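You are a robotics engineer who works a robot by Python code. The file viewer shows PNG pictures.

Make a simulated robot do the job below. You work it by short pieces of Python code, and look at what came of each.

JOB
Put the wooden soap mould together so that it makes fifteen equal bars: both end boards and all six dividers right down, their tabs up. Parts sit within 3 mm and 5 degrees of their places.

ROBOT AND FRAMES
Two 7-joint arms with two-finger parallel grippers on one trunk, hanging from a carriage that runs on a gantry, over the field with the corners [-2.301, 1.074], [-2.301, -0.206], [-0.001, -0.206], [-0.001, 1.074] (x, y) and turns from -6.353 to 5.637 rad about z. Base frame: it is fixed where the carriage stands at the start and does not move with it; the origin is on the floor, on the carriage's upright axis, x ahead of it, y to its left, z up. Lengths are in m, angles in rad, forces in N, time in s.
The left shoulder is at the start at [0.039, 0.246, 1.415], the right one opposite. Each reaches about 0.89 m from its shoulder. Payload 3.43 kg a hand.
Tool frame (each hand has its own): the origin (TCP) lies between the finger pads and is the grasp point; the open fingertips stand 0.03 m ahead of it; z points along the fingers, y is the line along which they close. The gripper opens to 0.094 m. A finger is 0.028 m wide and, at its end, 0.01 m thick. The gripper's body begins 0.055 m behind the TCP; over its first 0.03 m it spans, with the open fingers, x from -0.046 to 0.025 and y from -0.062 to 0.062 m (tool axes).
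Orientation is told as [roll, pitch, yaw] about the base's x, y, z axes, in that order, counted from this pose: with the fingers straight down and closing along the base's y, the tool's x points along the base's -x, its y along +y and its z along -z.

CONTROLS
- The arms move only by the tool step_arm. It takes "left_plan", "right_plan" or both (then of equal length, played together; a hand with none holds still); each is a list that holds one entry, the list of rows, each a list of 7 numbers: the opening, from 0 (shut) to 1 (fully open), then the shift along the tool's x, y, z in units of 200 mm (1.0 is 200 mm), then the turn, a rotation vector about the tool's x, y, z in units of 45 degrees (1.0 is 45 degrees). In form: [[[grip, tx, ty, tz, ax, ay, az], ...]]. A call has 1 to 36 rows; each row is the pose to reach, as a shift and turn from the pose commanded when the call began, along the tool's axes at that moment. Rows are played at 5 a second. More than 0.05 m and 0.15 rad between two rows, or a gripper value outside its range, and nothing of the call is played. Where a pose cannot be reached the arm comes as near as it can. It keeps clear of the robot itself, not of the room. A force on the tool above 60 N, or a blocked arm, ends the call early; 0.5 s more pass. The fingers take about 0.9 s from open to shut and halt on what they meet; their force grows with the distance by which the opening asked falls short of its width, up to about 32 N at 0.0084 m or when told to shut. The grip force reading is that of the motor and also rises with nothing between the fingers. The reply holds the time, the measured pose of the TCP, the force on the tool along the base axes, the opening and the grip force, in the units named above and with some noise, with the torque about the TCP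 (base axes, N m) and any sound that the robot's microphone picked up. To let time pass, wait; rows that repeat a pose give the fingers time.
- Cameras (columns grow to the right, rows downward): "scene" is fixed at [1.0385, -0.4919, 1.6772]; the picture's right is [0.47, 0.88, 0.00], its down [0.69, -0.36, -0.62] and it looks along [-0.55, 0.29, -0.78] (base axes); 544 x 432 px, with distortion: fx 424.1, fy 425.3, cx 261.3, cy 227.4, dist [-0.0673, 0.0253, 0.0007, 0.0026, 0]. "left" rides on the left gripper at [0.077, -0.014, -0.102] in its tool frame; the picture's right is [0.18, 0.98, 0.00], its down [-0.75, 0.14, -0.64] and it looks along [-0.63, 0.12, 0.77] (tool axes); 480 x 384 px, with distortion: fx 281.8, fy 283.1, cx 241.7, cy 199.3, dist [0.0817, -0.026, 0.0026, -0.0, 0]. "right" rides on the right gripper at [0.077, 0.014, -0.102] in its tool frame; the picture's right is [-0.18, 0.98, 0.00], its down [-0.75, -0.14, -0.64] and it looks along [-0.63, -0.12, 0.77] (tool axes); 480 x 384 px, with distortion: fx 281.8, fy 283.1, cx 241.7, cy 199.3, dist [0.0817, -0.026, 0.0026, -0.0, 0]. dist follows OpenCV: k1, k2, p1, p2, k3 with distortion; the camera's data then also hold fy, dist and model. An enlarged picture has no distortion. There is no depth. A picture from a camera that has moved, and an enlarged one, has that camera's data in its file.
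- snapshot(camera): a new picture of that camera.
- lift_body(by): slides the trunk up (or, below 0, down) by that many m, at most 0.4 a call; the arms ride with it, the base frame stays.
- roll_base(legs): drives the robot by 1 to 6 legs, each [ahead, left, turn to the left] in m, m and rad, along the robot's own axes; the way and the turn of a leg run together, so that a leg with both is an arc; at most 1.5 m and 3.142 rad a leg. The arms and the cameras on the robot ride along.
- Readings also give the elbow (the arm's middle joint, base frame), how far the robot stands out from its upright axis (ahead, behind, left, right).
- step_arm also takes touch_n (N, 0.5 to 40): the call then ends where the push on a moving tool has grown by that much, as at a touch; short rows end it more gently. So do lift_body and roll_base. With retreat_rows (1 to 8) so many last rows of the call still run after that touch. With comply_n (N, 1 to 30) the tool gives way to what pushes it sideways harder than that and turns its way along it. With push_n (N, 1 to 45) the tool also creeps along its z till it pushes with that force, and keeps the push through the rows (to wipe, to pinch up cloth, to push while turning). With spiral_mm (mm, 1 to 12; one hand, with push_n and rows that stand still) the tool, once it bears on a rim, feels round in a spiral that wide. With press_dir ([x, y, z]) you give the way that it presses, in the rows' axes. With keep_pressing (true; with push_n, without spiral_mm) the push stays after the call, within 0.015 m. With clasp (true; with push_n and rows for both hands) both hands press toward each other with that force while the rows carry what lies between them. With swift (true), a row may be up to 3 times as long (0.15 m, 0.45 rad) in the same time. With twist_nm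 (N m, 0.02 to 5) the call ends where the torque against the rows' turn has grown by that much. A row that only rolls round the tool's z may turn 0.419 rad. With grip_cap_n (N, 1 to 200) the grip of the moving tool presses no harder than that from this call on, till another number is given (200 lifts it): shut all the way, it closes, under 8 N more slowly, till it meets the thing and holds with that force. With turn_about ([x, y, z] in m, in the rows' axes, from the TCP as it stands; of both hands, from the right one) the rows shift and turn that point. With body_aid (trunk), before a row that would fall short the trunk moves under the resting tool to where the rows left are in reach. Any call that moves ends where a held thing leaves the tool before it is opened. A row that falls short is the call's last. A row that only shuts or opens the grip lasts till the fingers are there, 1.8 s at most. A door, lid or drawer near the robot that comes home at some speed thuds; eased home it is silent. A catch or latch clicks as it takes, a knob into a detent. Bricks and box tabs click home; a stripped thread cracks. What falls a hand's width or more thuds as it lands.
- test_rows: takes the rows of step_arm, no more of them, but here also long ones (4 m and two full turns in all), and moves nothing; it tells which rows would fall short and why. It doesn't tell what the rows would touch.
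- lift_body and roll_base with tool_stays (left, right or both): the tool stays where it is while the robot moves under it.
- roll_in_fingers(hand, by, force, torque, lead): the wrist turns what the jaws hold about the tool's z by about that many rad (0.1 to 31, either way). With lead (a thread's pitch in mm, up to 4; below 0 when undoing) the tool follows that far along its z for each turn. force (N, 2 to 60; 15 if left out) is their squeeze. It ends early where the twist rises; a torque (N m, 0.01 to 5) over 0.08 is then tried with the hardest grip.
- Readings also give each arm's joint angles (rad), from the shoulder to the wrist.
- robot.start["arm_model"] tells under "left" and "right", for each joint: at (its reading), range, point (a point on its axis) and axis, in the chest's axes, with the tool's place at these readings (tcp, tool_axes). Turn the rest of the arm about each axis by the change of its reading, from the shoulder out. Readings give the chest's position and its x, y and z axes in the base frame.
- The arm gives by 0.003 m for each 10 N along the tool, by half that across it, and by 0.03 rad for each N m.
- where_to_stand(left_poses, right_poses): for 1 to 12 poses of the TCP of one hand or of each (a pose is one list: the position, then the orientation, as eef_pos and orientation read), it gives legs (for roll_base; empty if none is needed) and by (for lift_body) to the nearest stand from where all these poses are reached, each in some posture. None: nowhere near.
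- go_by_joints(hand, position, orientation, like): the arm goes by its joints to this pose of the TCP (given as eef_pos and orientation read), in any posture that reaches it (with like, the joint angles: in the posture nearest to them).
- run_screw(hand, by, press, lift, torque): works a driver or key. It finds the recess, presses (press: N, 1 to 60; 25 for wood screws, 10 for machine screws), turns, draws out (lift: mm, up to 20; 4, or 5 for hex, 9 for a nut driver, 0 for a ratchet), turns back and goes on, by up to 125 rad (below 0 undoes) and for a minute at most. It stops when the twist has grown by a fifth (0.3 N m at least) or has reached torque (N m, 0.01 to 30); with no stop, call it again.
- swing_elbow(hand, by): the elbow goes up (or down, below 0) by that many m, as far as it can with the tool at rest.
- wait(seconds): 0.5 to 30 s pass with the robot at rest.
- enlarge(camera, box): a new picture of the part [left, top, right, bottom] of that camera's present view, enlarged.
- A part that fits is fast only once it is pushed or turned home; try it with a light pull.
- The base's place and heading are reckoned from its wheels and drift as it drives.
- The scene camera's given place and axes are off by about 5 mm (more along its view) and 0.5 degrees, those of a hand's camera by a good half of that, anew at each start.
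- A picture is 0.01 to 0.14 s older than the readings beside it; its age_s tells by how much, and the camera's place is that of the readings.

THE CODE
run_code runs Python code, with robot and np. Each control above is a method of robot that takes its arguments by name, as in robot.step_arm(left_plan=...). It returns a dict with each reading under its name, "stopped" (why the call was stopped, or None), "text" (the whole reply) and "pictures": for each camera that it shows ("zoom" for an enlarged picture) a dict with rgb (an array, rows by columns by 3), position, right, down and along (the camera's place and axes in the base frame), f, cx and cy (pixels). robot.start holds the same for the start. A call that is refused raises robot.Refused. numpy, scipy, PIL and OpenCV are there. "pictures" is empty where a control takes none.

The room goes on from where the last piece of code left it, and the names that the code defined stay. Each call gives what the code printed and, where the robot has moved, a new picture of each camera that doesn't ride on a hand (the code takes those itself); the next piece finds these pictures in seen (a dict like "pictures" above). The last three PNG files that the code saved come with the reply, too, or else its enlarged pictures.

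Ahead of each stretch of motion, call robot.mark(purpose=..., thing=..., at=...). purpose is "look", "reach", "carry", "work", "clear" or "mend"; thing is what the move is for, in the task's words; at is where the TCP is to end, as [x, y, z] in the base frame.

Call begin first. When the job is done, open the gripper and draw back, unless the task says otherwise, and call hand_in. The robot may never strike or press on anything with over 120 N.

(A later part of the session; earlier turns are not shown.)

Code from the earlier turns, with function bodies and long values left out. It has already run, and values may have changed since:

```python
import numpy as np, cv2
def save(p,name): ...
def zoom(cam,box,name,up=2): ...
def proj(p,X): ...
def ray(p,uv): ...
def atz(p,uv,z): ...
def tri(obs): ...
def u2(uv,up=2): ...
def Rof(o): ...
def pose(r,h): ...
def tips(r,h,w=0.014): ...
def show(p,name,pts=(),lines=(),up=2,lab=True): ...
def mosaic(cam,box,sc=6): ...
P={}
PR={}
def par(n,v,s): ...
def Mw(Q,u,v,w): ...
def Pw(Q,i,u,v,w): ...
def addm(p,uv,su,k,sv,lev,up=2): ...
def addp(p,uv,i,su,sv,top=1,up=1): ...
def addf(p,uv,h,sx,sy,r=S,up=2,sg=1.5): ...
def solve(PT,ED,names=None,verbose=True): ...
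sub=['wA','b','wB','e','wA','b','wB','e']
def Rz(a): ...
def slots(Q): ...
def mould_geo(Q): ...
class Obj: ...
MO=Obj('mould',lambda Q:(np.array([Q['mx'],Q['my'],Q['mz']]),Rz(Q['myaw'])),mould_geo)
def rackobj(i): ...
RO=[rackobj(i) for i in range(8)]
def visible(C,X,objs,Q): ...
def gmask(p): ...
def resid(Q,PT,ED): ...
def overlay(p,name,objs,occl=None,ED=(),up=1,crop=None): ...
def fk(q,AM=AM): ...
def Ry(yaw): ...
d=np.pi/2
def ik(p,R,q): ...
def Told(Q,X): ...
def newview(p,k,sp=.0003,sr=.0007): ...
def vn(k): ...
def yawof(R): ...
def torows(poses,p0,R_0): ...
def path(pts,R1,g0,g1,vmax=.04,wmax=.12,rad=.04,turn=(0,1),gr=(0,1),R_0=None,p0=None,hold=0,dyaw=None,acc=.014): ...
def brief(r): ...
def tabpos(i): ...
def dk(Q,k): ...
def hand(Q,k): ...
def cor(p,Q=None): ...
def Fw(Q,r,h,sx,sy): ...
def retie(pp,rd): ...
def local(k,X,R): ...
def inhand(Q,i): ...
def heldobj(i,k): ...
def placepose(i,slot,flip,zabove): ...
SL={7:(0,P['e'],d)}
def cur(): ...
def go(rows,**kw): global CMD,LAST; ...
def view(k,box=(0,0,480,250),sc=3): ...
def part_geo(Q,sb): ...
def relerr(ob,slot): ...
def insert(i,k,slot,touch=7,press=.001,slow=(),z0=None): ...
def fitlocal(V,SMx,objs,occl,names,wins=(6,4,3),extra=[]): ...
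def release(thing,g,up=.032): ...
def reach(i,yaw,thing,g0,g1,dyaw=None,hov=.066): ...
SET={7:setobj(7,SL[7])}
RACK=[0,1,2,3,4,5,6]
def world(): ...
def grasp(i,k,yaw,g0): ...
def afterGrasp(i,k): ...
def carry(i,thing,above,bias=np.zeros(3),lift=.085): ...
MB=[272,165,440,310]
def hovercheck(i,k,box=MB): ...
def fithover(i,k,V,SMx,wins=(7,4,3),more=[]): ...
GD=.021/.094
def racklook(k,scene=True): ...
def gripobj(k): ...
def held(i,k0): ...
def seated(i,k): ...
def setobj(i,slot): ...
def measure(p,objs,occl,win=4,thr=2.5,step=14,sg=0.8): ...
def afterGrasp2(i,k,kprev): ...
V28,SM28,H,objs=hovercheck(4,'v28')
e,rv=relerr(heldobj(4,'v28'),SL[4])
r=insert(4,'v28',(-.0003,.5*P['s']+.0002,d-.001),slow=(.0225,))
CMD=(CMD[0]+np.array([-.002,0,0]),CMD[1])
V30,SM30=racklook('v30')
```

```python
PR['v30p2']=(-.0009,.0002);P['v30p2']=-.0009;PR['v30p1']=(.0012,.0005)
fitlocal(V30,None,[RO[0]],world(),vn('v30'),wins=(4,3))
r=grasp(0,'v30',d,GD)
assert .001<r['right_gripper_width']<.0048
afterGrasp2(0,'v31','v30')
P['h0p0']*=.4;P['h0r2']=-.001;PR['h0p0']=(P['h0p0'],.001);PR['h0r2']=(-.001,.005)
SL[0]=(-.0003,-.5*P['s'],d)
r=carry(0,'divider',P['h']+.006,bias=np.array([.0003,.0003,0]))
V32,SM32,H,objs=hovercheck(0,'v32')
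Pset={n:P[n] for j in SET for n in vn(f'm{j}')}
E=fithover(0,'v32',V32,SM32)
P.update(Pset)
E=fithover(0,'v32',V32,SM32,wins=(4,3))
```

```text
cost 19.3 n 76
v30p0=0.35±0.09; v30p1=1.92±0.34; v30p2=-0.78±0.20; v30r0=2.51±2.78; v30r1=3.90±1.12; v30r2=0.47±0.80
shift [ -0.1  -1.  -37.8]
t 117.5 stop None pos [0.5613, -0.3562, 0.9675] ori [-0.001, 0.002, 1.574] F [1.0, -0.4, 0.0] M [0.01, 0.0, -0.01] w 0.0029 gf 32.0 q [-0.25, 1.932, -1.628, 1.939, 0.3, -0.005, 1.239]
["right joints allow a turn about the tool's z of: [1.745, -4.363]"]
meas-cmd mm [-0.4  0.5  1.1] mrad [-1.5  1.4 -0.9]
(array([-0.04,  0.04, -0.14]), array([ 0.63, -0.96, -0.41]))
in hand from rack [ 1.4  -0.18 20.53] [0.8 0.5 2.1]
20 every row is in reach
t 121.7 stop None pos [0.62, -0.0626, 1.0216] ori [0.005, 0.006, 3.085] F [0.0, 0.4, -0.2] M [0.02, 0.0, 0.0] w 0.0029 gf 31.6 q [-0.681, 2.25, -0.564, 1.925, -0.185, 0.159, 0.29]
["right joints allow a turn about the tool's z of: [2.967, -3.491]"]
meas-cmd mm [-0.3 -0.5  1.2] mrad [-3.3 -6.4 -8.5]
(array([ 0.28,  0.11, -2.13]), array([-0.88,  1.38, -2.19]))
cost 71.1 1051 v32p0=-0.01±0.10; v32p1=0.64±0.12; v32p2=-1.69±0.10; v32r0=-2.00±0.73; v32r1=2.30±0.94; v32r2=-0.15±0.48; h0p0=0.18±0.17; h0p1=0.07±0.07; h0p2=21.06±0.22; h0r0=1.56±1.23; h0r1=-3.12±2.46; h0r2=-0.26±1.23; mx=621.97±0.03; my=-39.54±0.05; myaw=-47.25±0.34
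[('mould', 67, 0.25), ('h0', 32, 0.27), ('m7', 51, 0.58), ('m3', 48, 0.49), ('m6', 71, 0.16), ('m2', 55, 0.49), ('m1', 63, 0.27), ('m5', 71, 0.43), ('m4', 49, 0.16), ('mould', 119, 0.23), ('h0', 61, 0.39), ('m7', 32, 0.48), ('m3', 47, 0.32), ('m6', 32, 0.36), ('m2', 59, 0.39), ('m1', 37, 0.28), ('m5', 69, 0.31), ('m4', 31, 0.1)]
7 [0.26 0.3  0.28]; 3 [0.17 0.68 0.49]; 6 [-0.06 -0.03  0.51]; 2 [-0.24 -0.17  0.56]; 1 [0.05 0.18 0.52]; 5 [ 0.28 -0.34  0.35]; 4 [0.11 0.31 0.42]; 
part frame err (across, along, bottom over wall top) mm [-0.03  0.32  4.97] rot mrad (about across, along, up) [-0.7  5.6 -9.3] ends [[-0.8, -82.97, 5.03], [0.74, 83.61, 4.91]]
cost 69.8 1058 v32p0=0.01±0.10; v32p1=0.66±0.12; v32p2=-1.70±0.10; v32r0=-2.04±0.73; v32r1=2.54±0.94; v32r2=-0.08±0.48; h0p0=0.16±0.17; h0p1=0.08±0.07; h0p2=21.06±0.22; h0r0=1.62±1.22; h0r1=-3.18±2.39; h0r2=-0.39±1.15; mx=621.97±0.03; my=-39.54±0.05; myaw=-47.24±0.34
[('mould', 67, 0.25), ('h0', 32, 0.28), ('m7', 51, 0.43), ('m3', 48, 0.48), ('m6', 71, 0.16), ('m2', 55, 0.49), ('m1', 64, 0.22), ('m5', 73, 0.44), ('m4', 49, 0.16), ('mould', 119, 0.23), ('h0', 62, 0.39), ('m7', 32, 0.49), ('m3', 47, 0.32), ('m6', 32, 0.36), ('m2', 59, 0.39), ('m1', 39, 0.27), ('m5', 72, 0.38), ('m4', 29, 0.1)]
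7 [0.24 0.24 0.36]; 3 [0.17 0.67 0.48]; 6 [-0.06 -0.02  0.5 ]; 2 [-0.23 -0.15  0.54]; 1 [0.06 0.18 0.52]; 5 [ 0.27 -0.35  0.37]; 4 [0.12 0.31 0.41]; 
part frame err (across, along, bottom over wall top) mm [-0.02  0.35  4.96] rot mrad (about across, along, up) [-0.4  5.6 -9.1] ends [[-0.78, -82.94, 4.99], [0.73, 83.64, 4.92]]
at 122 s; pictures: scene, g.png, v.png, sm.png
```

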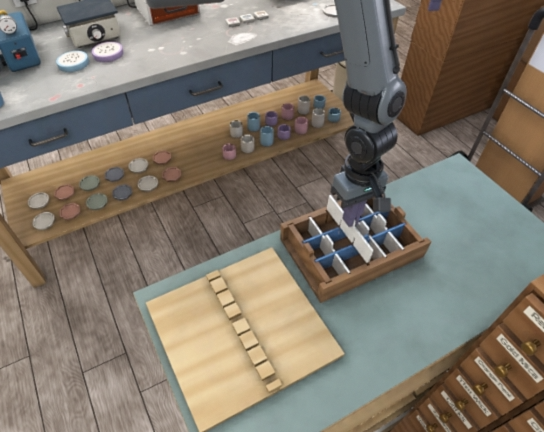

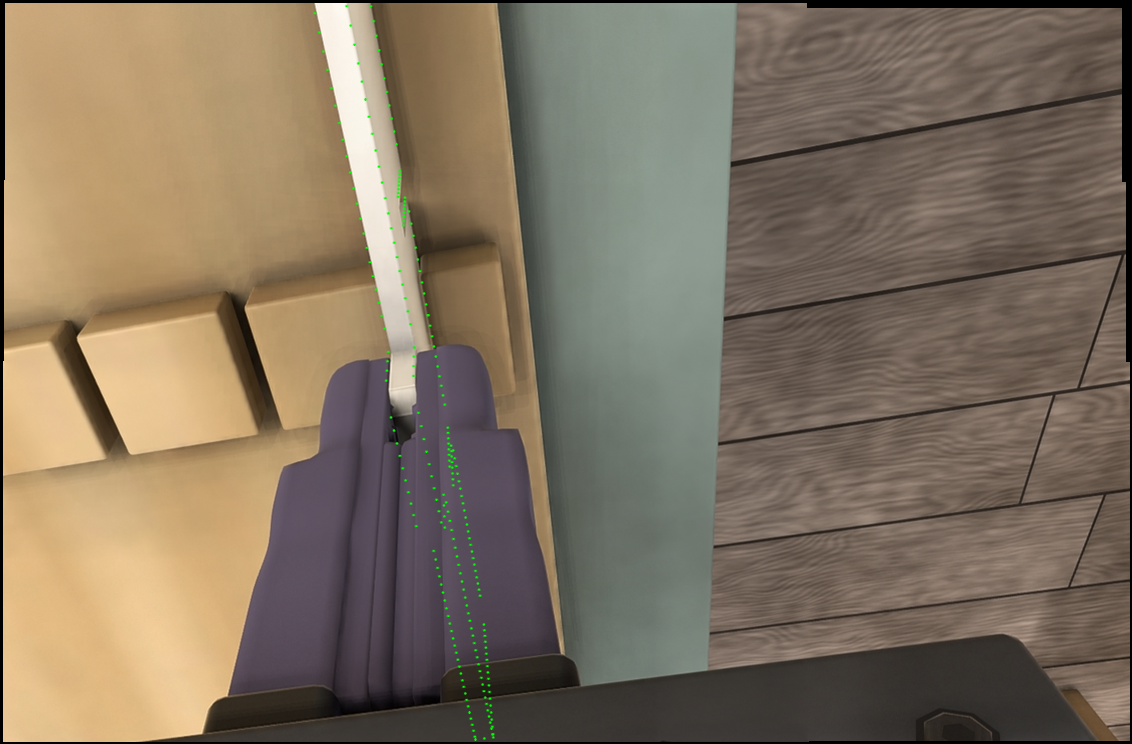

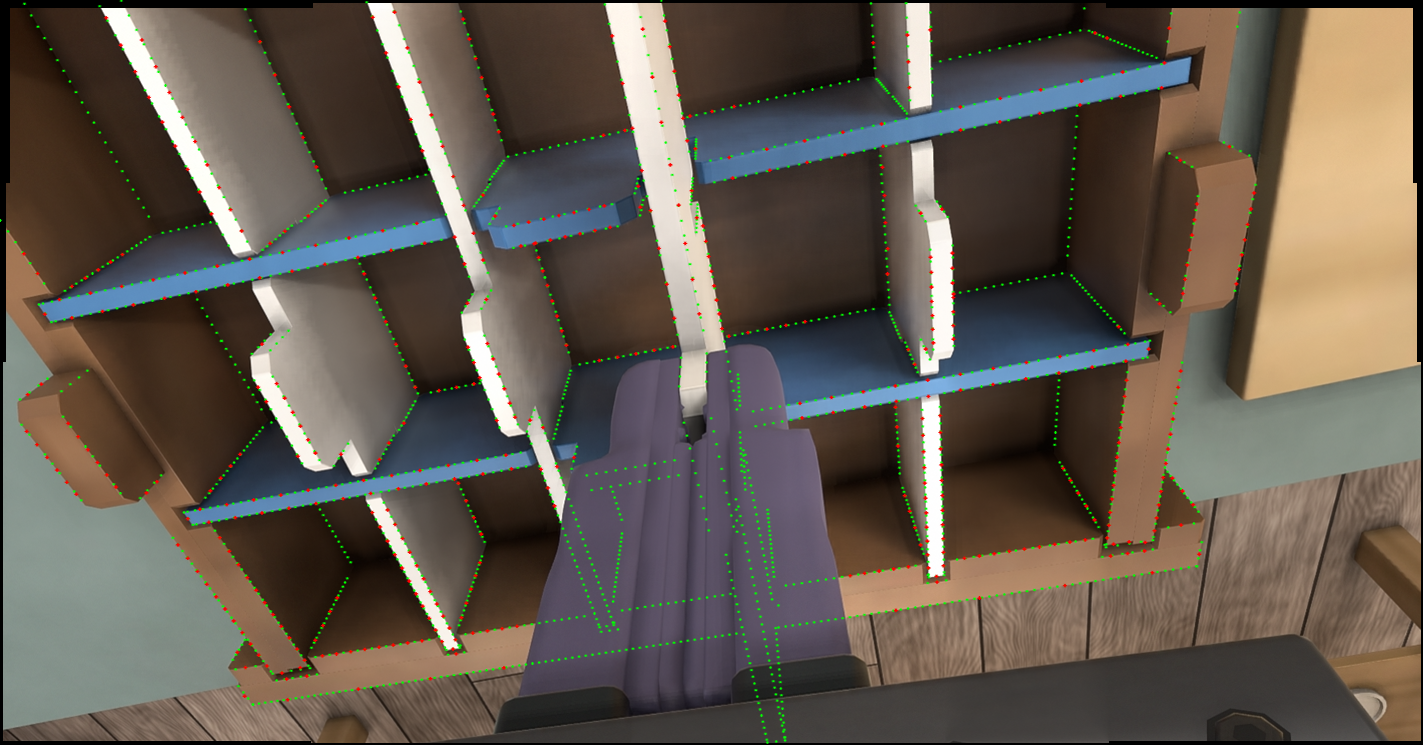

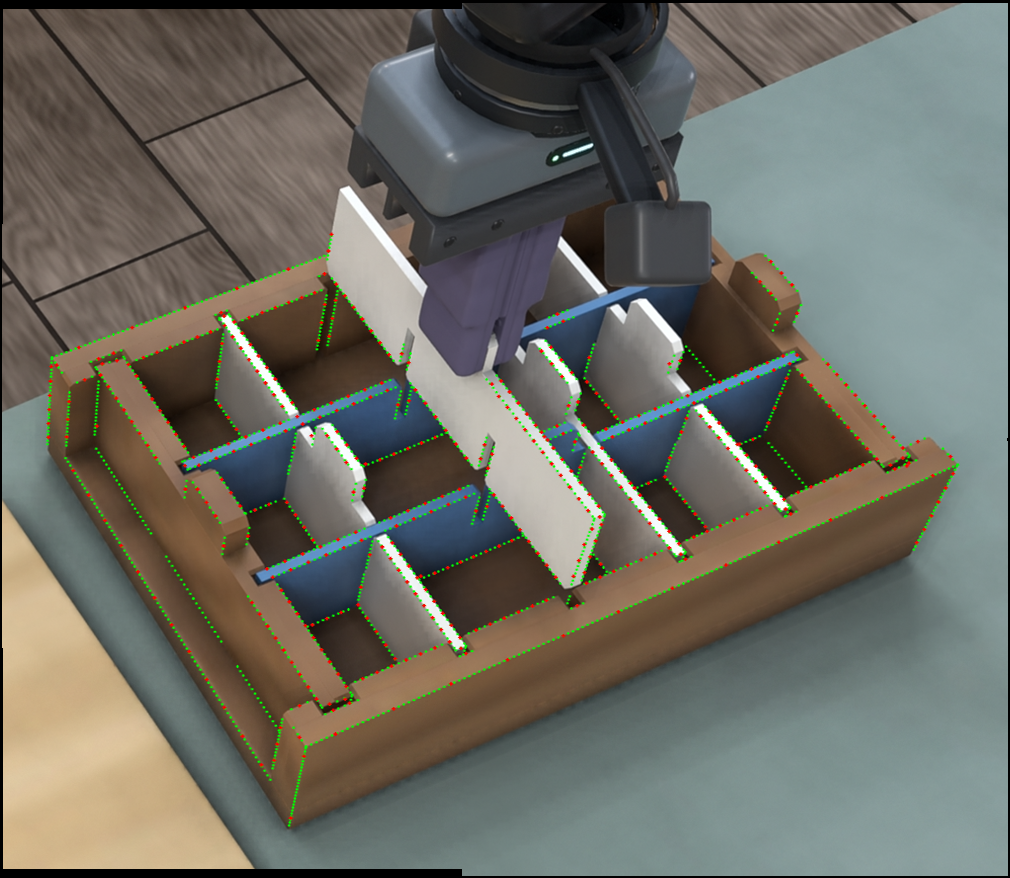

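```python
r=insert(0,'v32',(-.0003,-.5*P['s'],d-.0015),slow=(.0225,))
_=seated(0,'v33')
```

```text
rows 18 correction mm [ 0.36 -0.41 -0.5 ]
t 125.6 stop None pos [0.6202, -0.0625, 0.9714] ori [0.002, 0.004, 3.097] F [-0.4, -0.1, 3.9] M [-0.02, -0.09, -0.02] w 0.0029 gf 31.9 q [-0.866, 2.157, -0.421, 1.831, -0.185, 0.11, 0.255]
["right joints allow a turn about the tool's z of: [2.967, -3.491]"]
meas-cmd mm [-0.5  0.   2.2] mrad [-5.8 -4.6 -4.1]
(array([ 0.38, -1.28, -1.54]), array([0.73, 1.22, 1.11]))
cost 61.3 860 v33p0=0.19±0.09; v33p1=0.18±0.10; v33p2=-1.36±0.14; v33r0=0.91±0.94; v33r1=2.03±1.32; v33r2=2.14±0.50; h0p0=0.24±0.18; h0p1=0.07±0.07; h0p2=21.02±0.18; h0r0=1.81±1.32; h0r1=-2.22±2.35; h0r2=-0.29±1.35; mx=621.97±0.04; my=-39.56±0.06; myaw=-47.16±0.36
[('mould', 17, 0.25), ('h0', 26, 0.26), ('m7', 19, 0.61), ('m3', 45, 0.33), ('m6', 69, 0.26), ('m2', 53, 0.36), ('m1', 43, 0.27), ('m5', 71, 0.72), ('m4', 59, 0.41), ('mould', 108, 0.24), ('h0', 36, 0.14), ('m7', 35, 0.46), ('m3', 47, 0.34), ('m6', 23, 0.14), ('m2', 59, 0.34), ('m1', 24, 0.25), ('m5', 49, 0.24), ('m4', 20, 0.15)]
7 [0.06 0.04 0.79]; 3 [0.18 0.59 0.53]; 6 [0.03 0.01 0.52]; 2 [-0.1  -0.18  0.54]; 1 [0.2  0.24 0.34]; 5 [ 0.05 -0.08 -0.19]; 4 [0.02 0.12 0.81]; 
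part frame err (across, along, bottom over wall top) mm [  0.1   -0.06 -44.87] rot mrad (about across, along, up) [ 0.3 -0.6  5. ] ends [[0.52, -83.36, -44.9], [-0.31, 83.23, -44.85]]
at 126 s; pictures: scene, v.png, sm.png
```

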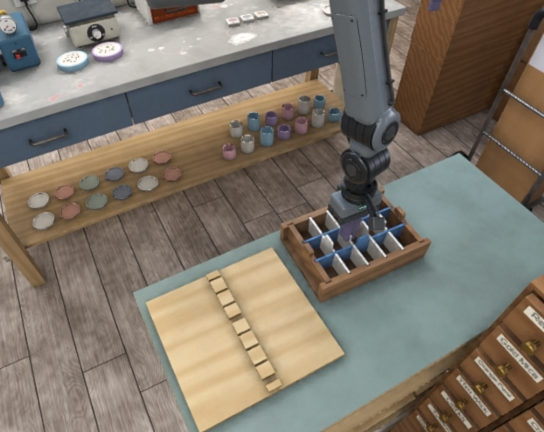

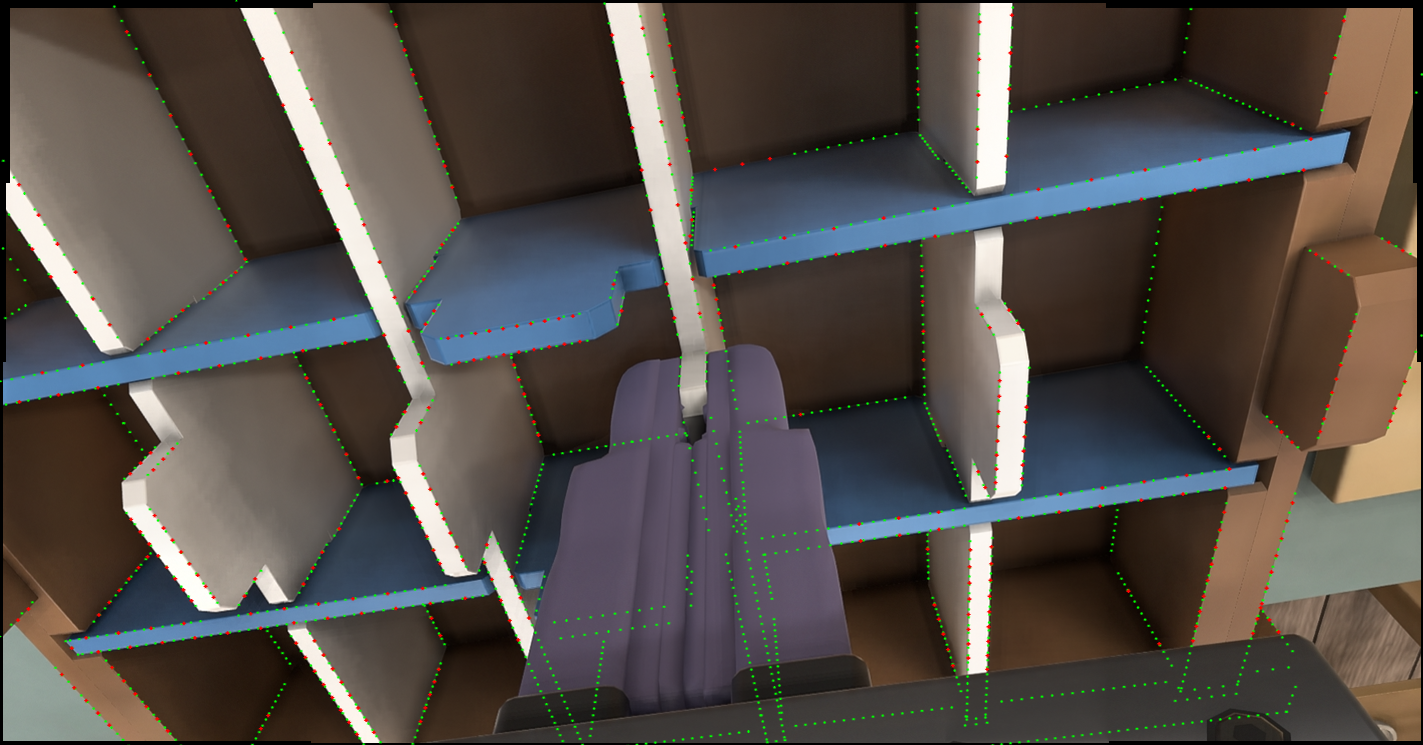

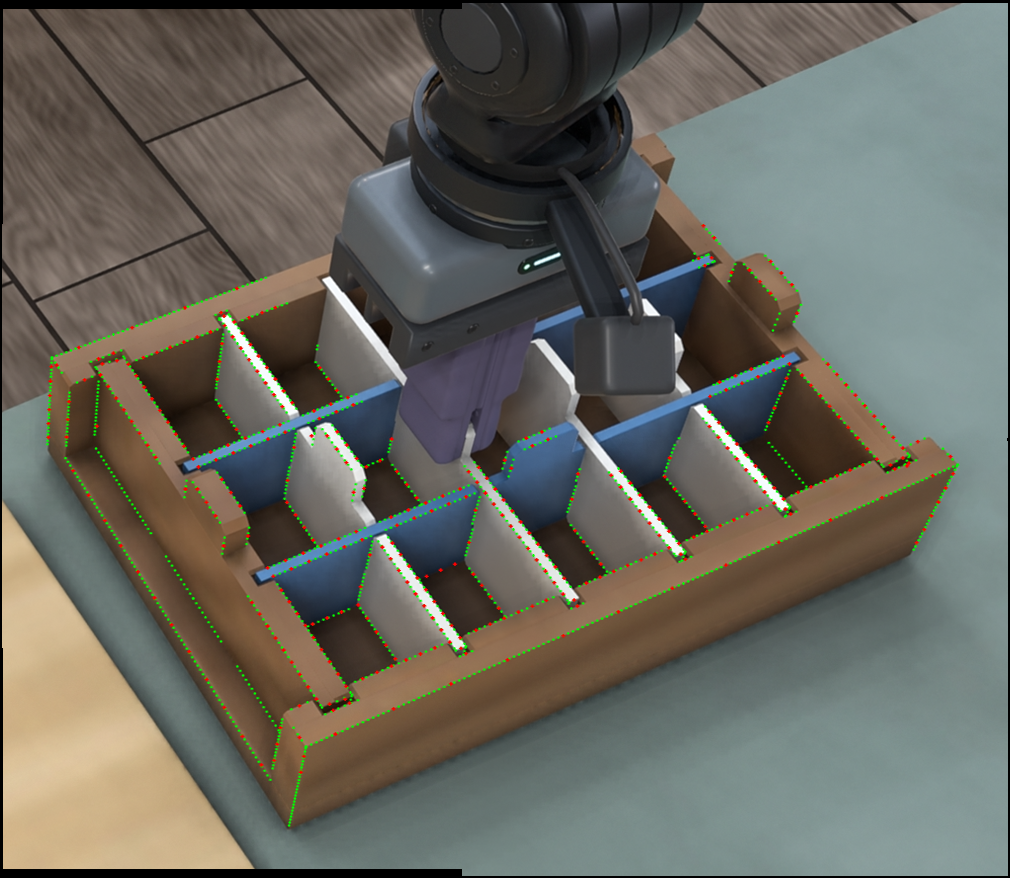

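```python
p0,R_0=cur();e=p0+[0,0,.19]
rows=torows([(p0,R_0,GD)],p0,R_0)+path([p0+[0,0,.06],e],R_0,GD,1.,vmax=.03,acc=.008,rad=.01,gr=(.3,.9),hold=1)
t=robot.test_rows(right_plan=[rows])['text'];print(t);assert 'every row is in reach' in t
robot.mark(purpose='clear',thing='soap mould',at=e.round(4).tolist())
go(rows)
SET[0]=setobj(0,SL[0])
VF=view('vf');SF=mosaic('scene',MB);objs=[MO]+list(SET.values())
for j in SET:
    for n in vn(f'm{j}'): PR[n]=(0.,.003 if 'p' in n else .03)
names=vn('vf')+['mx','my','myaw']+[n for j in SET for n in vn(f'm{j}')]
fitlocal(VF,None,[MO],objs,vn('vf'),wins=(7,4))
for win in(3,3):
    E=measure(VF,objs,objs,win,sg=1.)+measure(SF,objs,objs+[gripobj('vf')],win);solve([],E,names,verbose=False)
print('mould',P['mx'],P['my'],P['myaw'])
for j in SET: print(j,sub[j],'off mm',np.round(dk(P,f'm{j}')[0]*1e3,2),'deg',np.round([np.degrees(P[f'm{j}r{a}']) for a in range(3)],2))
save(SF,'sm.png');overlay(VF,'v.png',objs,ED=E)
```

```text
every row is in reach
t 129.3 stop None pos [0.6211, -0.0624, 1.1592] ori [-0.001, -0.001, 3.097] F [0.1, -0.4, -0.6] M [0.01, 0.03, -0.01] w 0.0934 gf 0.1 q [-0.086, 2.353, -0.724, 2.075, -0.531, 0.363, 0.173]
["right joints allow a turn about the tool's z of: [2.967, -3.316]"]
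meas-cmd mm [ 0.4  0.1 -0. ] mrad [-2.5  0.2 -4.1]
(array([-1.72, -1.15, -0.51]), array([-0.24, -1.54, -0.41]))
cost 3.0 n 63
vfp0=-0.89±0.65; vfp1=-0.13±0.67; vfp2=-0.34±0.46; vfr0=0.13±2.25; vfr1=0.77±2.65; vfr2=-0.31±1.29
mould 0.6219626519695435 -0.03956437563765853 -0.046969593312932136
7 e off mm [0.35 0.06 0.4 ] deg [ 0.13 -0.25 -0.13]
3 e off mm [0.28 0.9  0.78] deg [ 0.   -0.06 -0.  ]
6 wB off mm [-0.07 -0.14  0.57] deg [ 0.04 -0.05 -0.14]
2 wB off mm [-0.38 -0.48  0.97] deg [ 0.02  0.09 -0.17]
1 b off mm [0.49 0.09 0.61] deg [-0.01 -0.11  0.24]
5 b off mm [ 0.26 -0.5   0.59] deg [0.05 0.04 0.06]
4 wA off mm [0.04 0.07 0.63] deg [ 0.06 -0.06 -0.12]
0 wA off mm [-0.02 -0.07  0.68] deg [ 0.07 -0.09  0.26]
at 129 s; pictures: scene, sm.png, v.png
```

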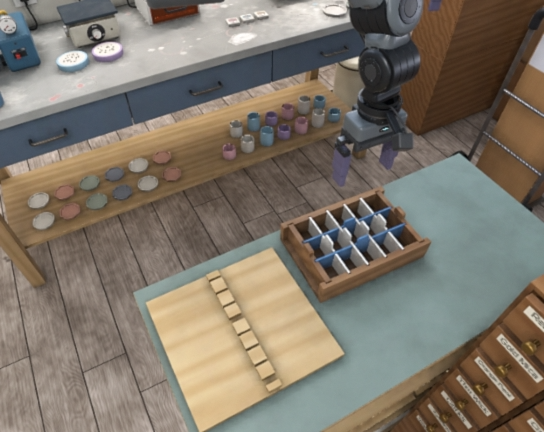

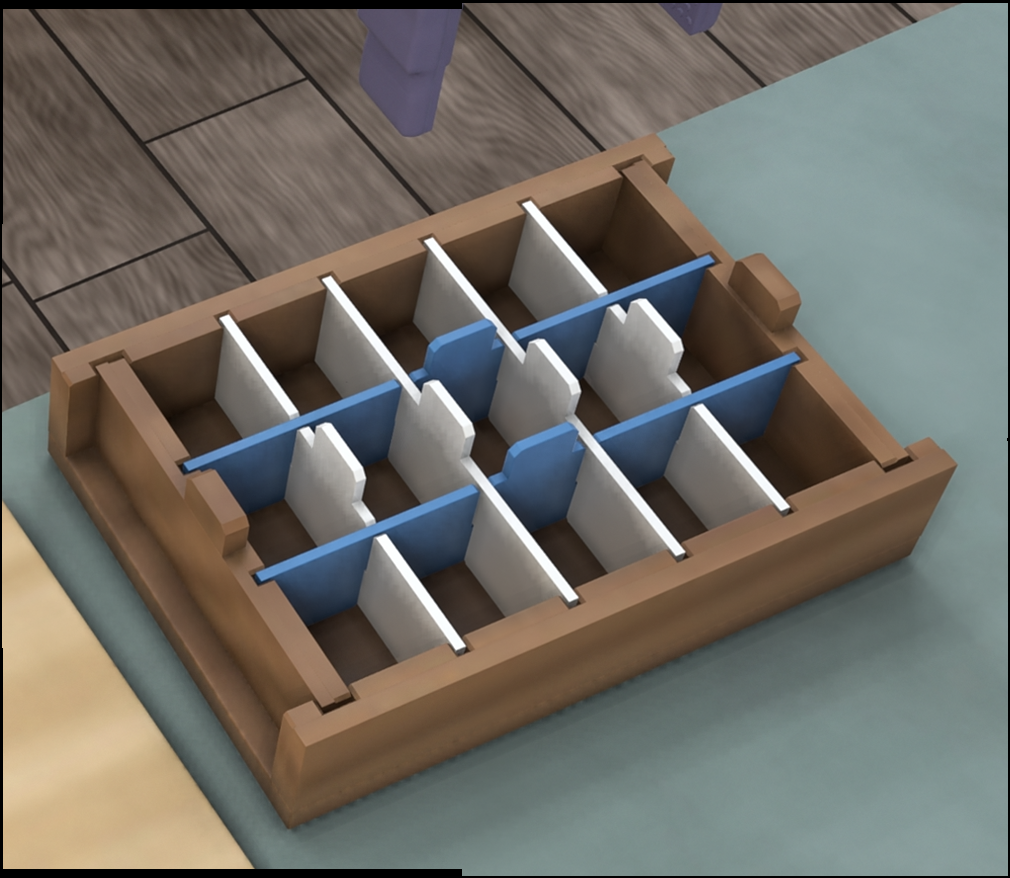

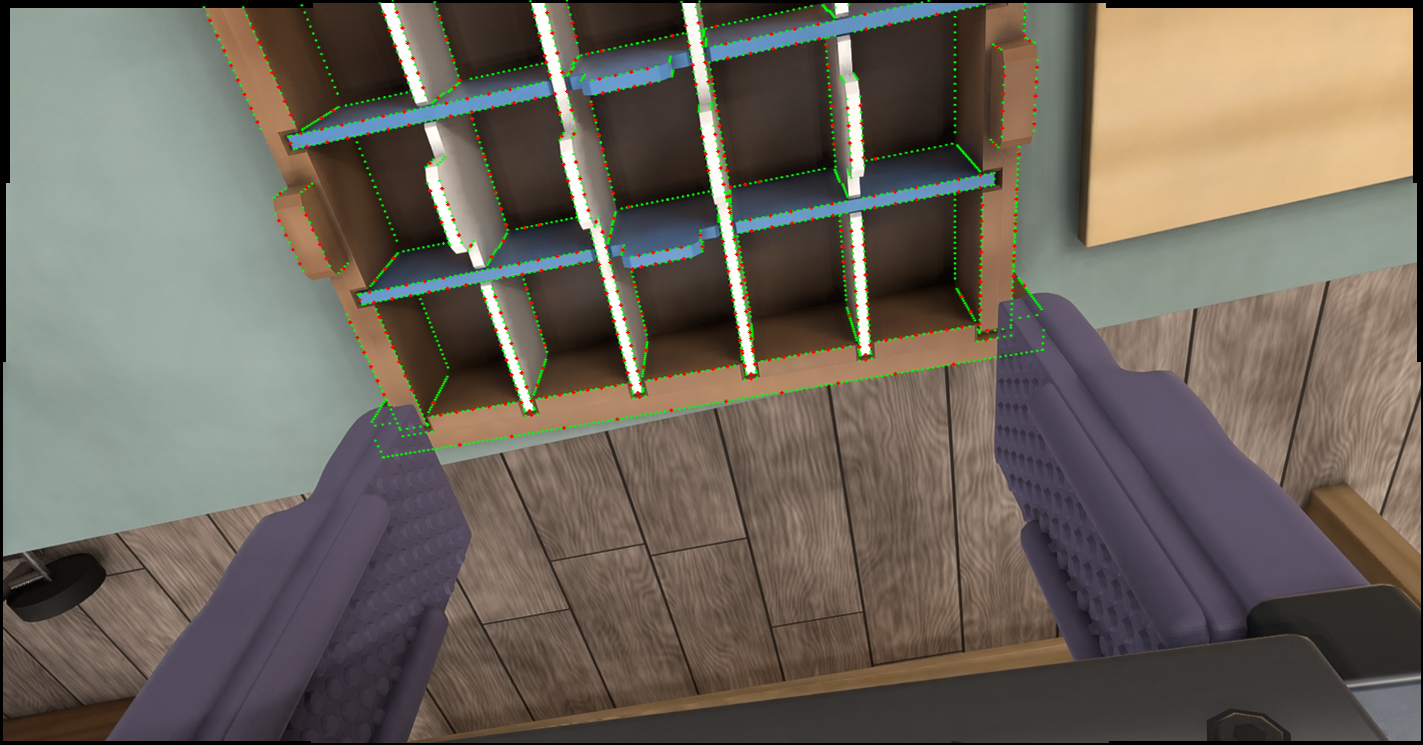

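Request:
hand_in()

```text
Handed in.
```

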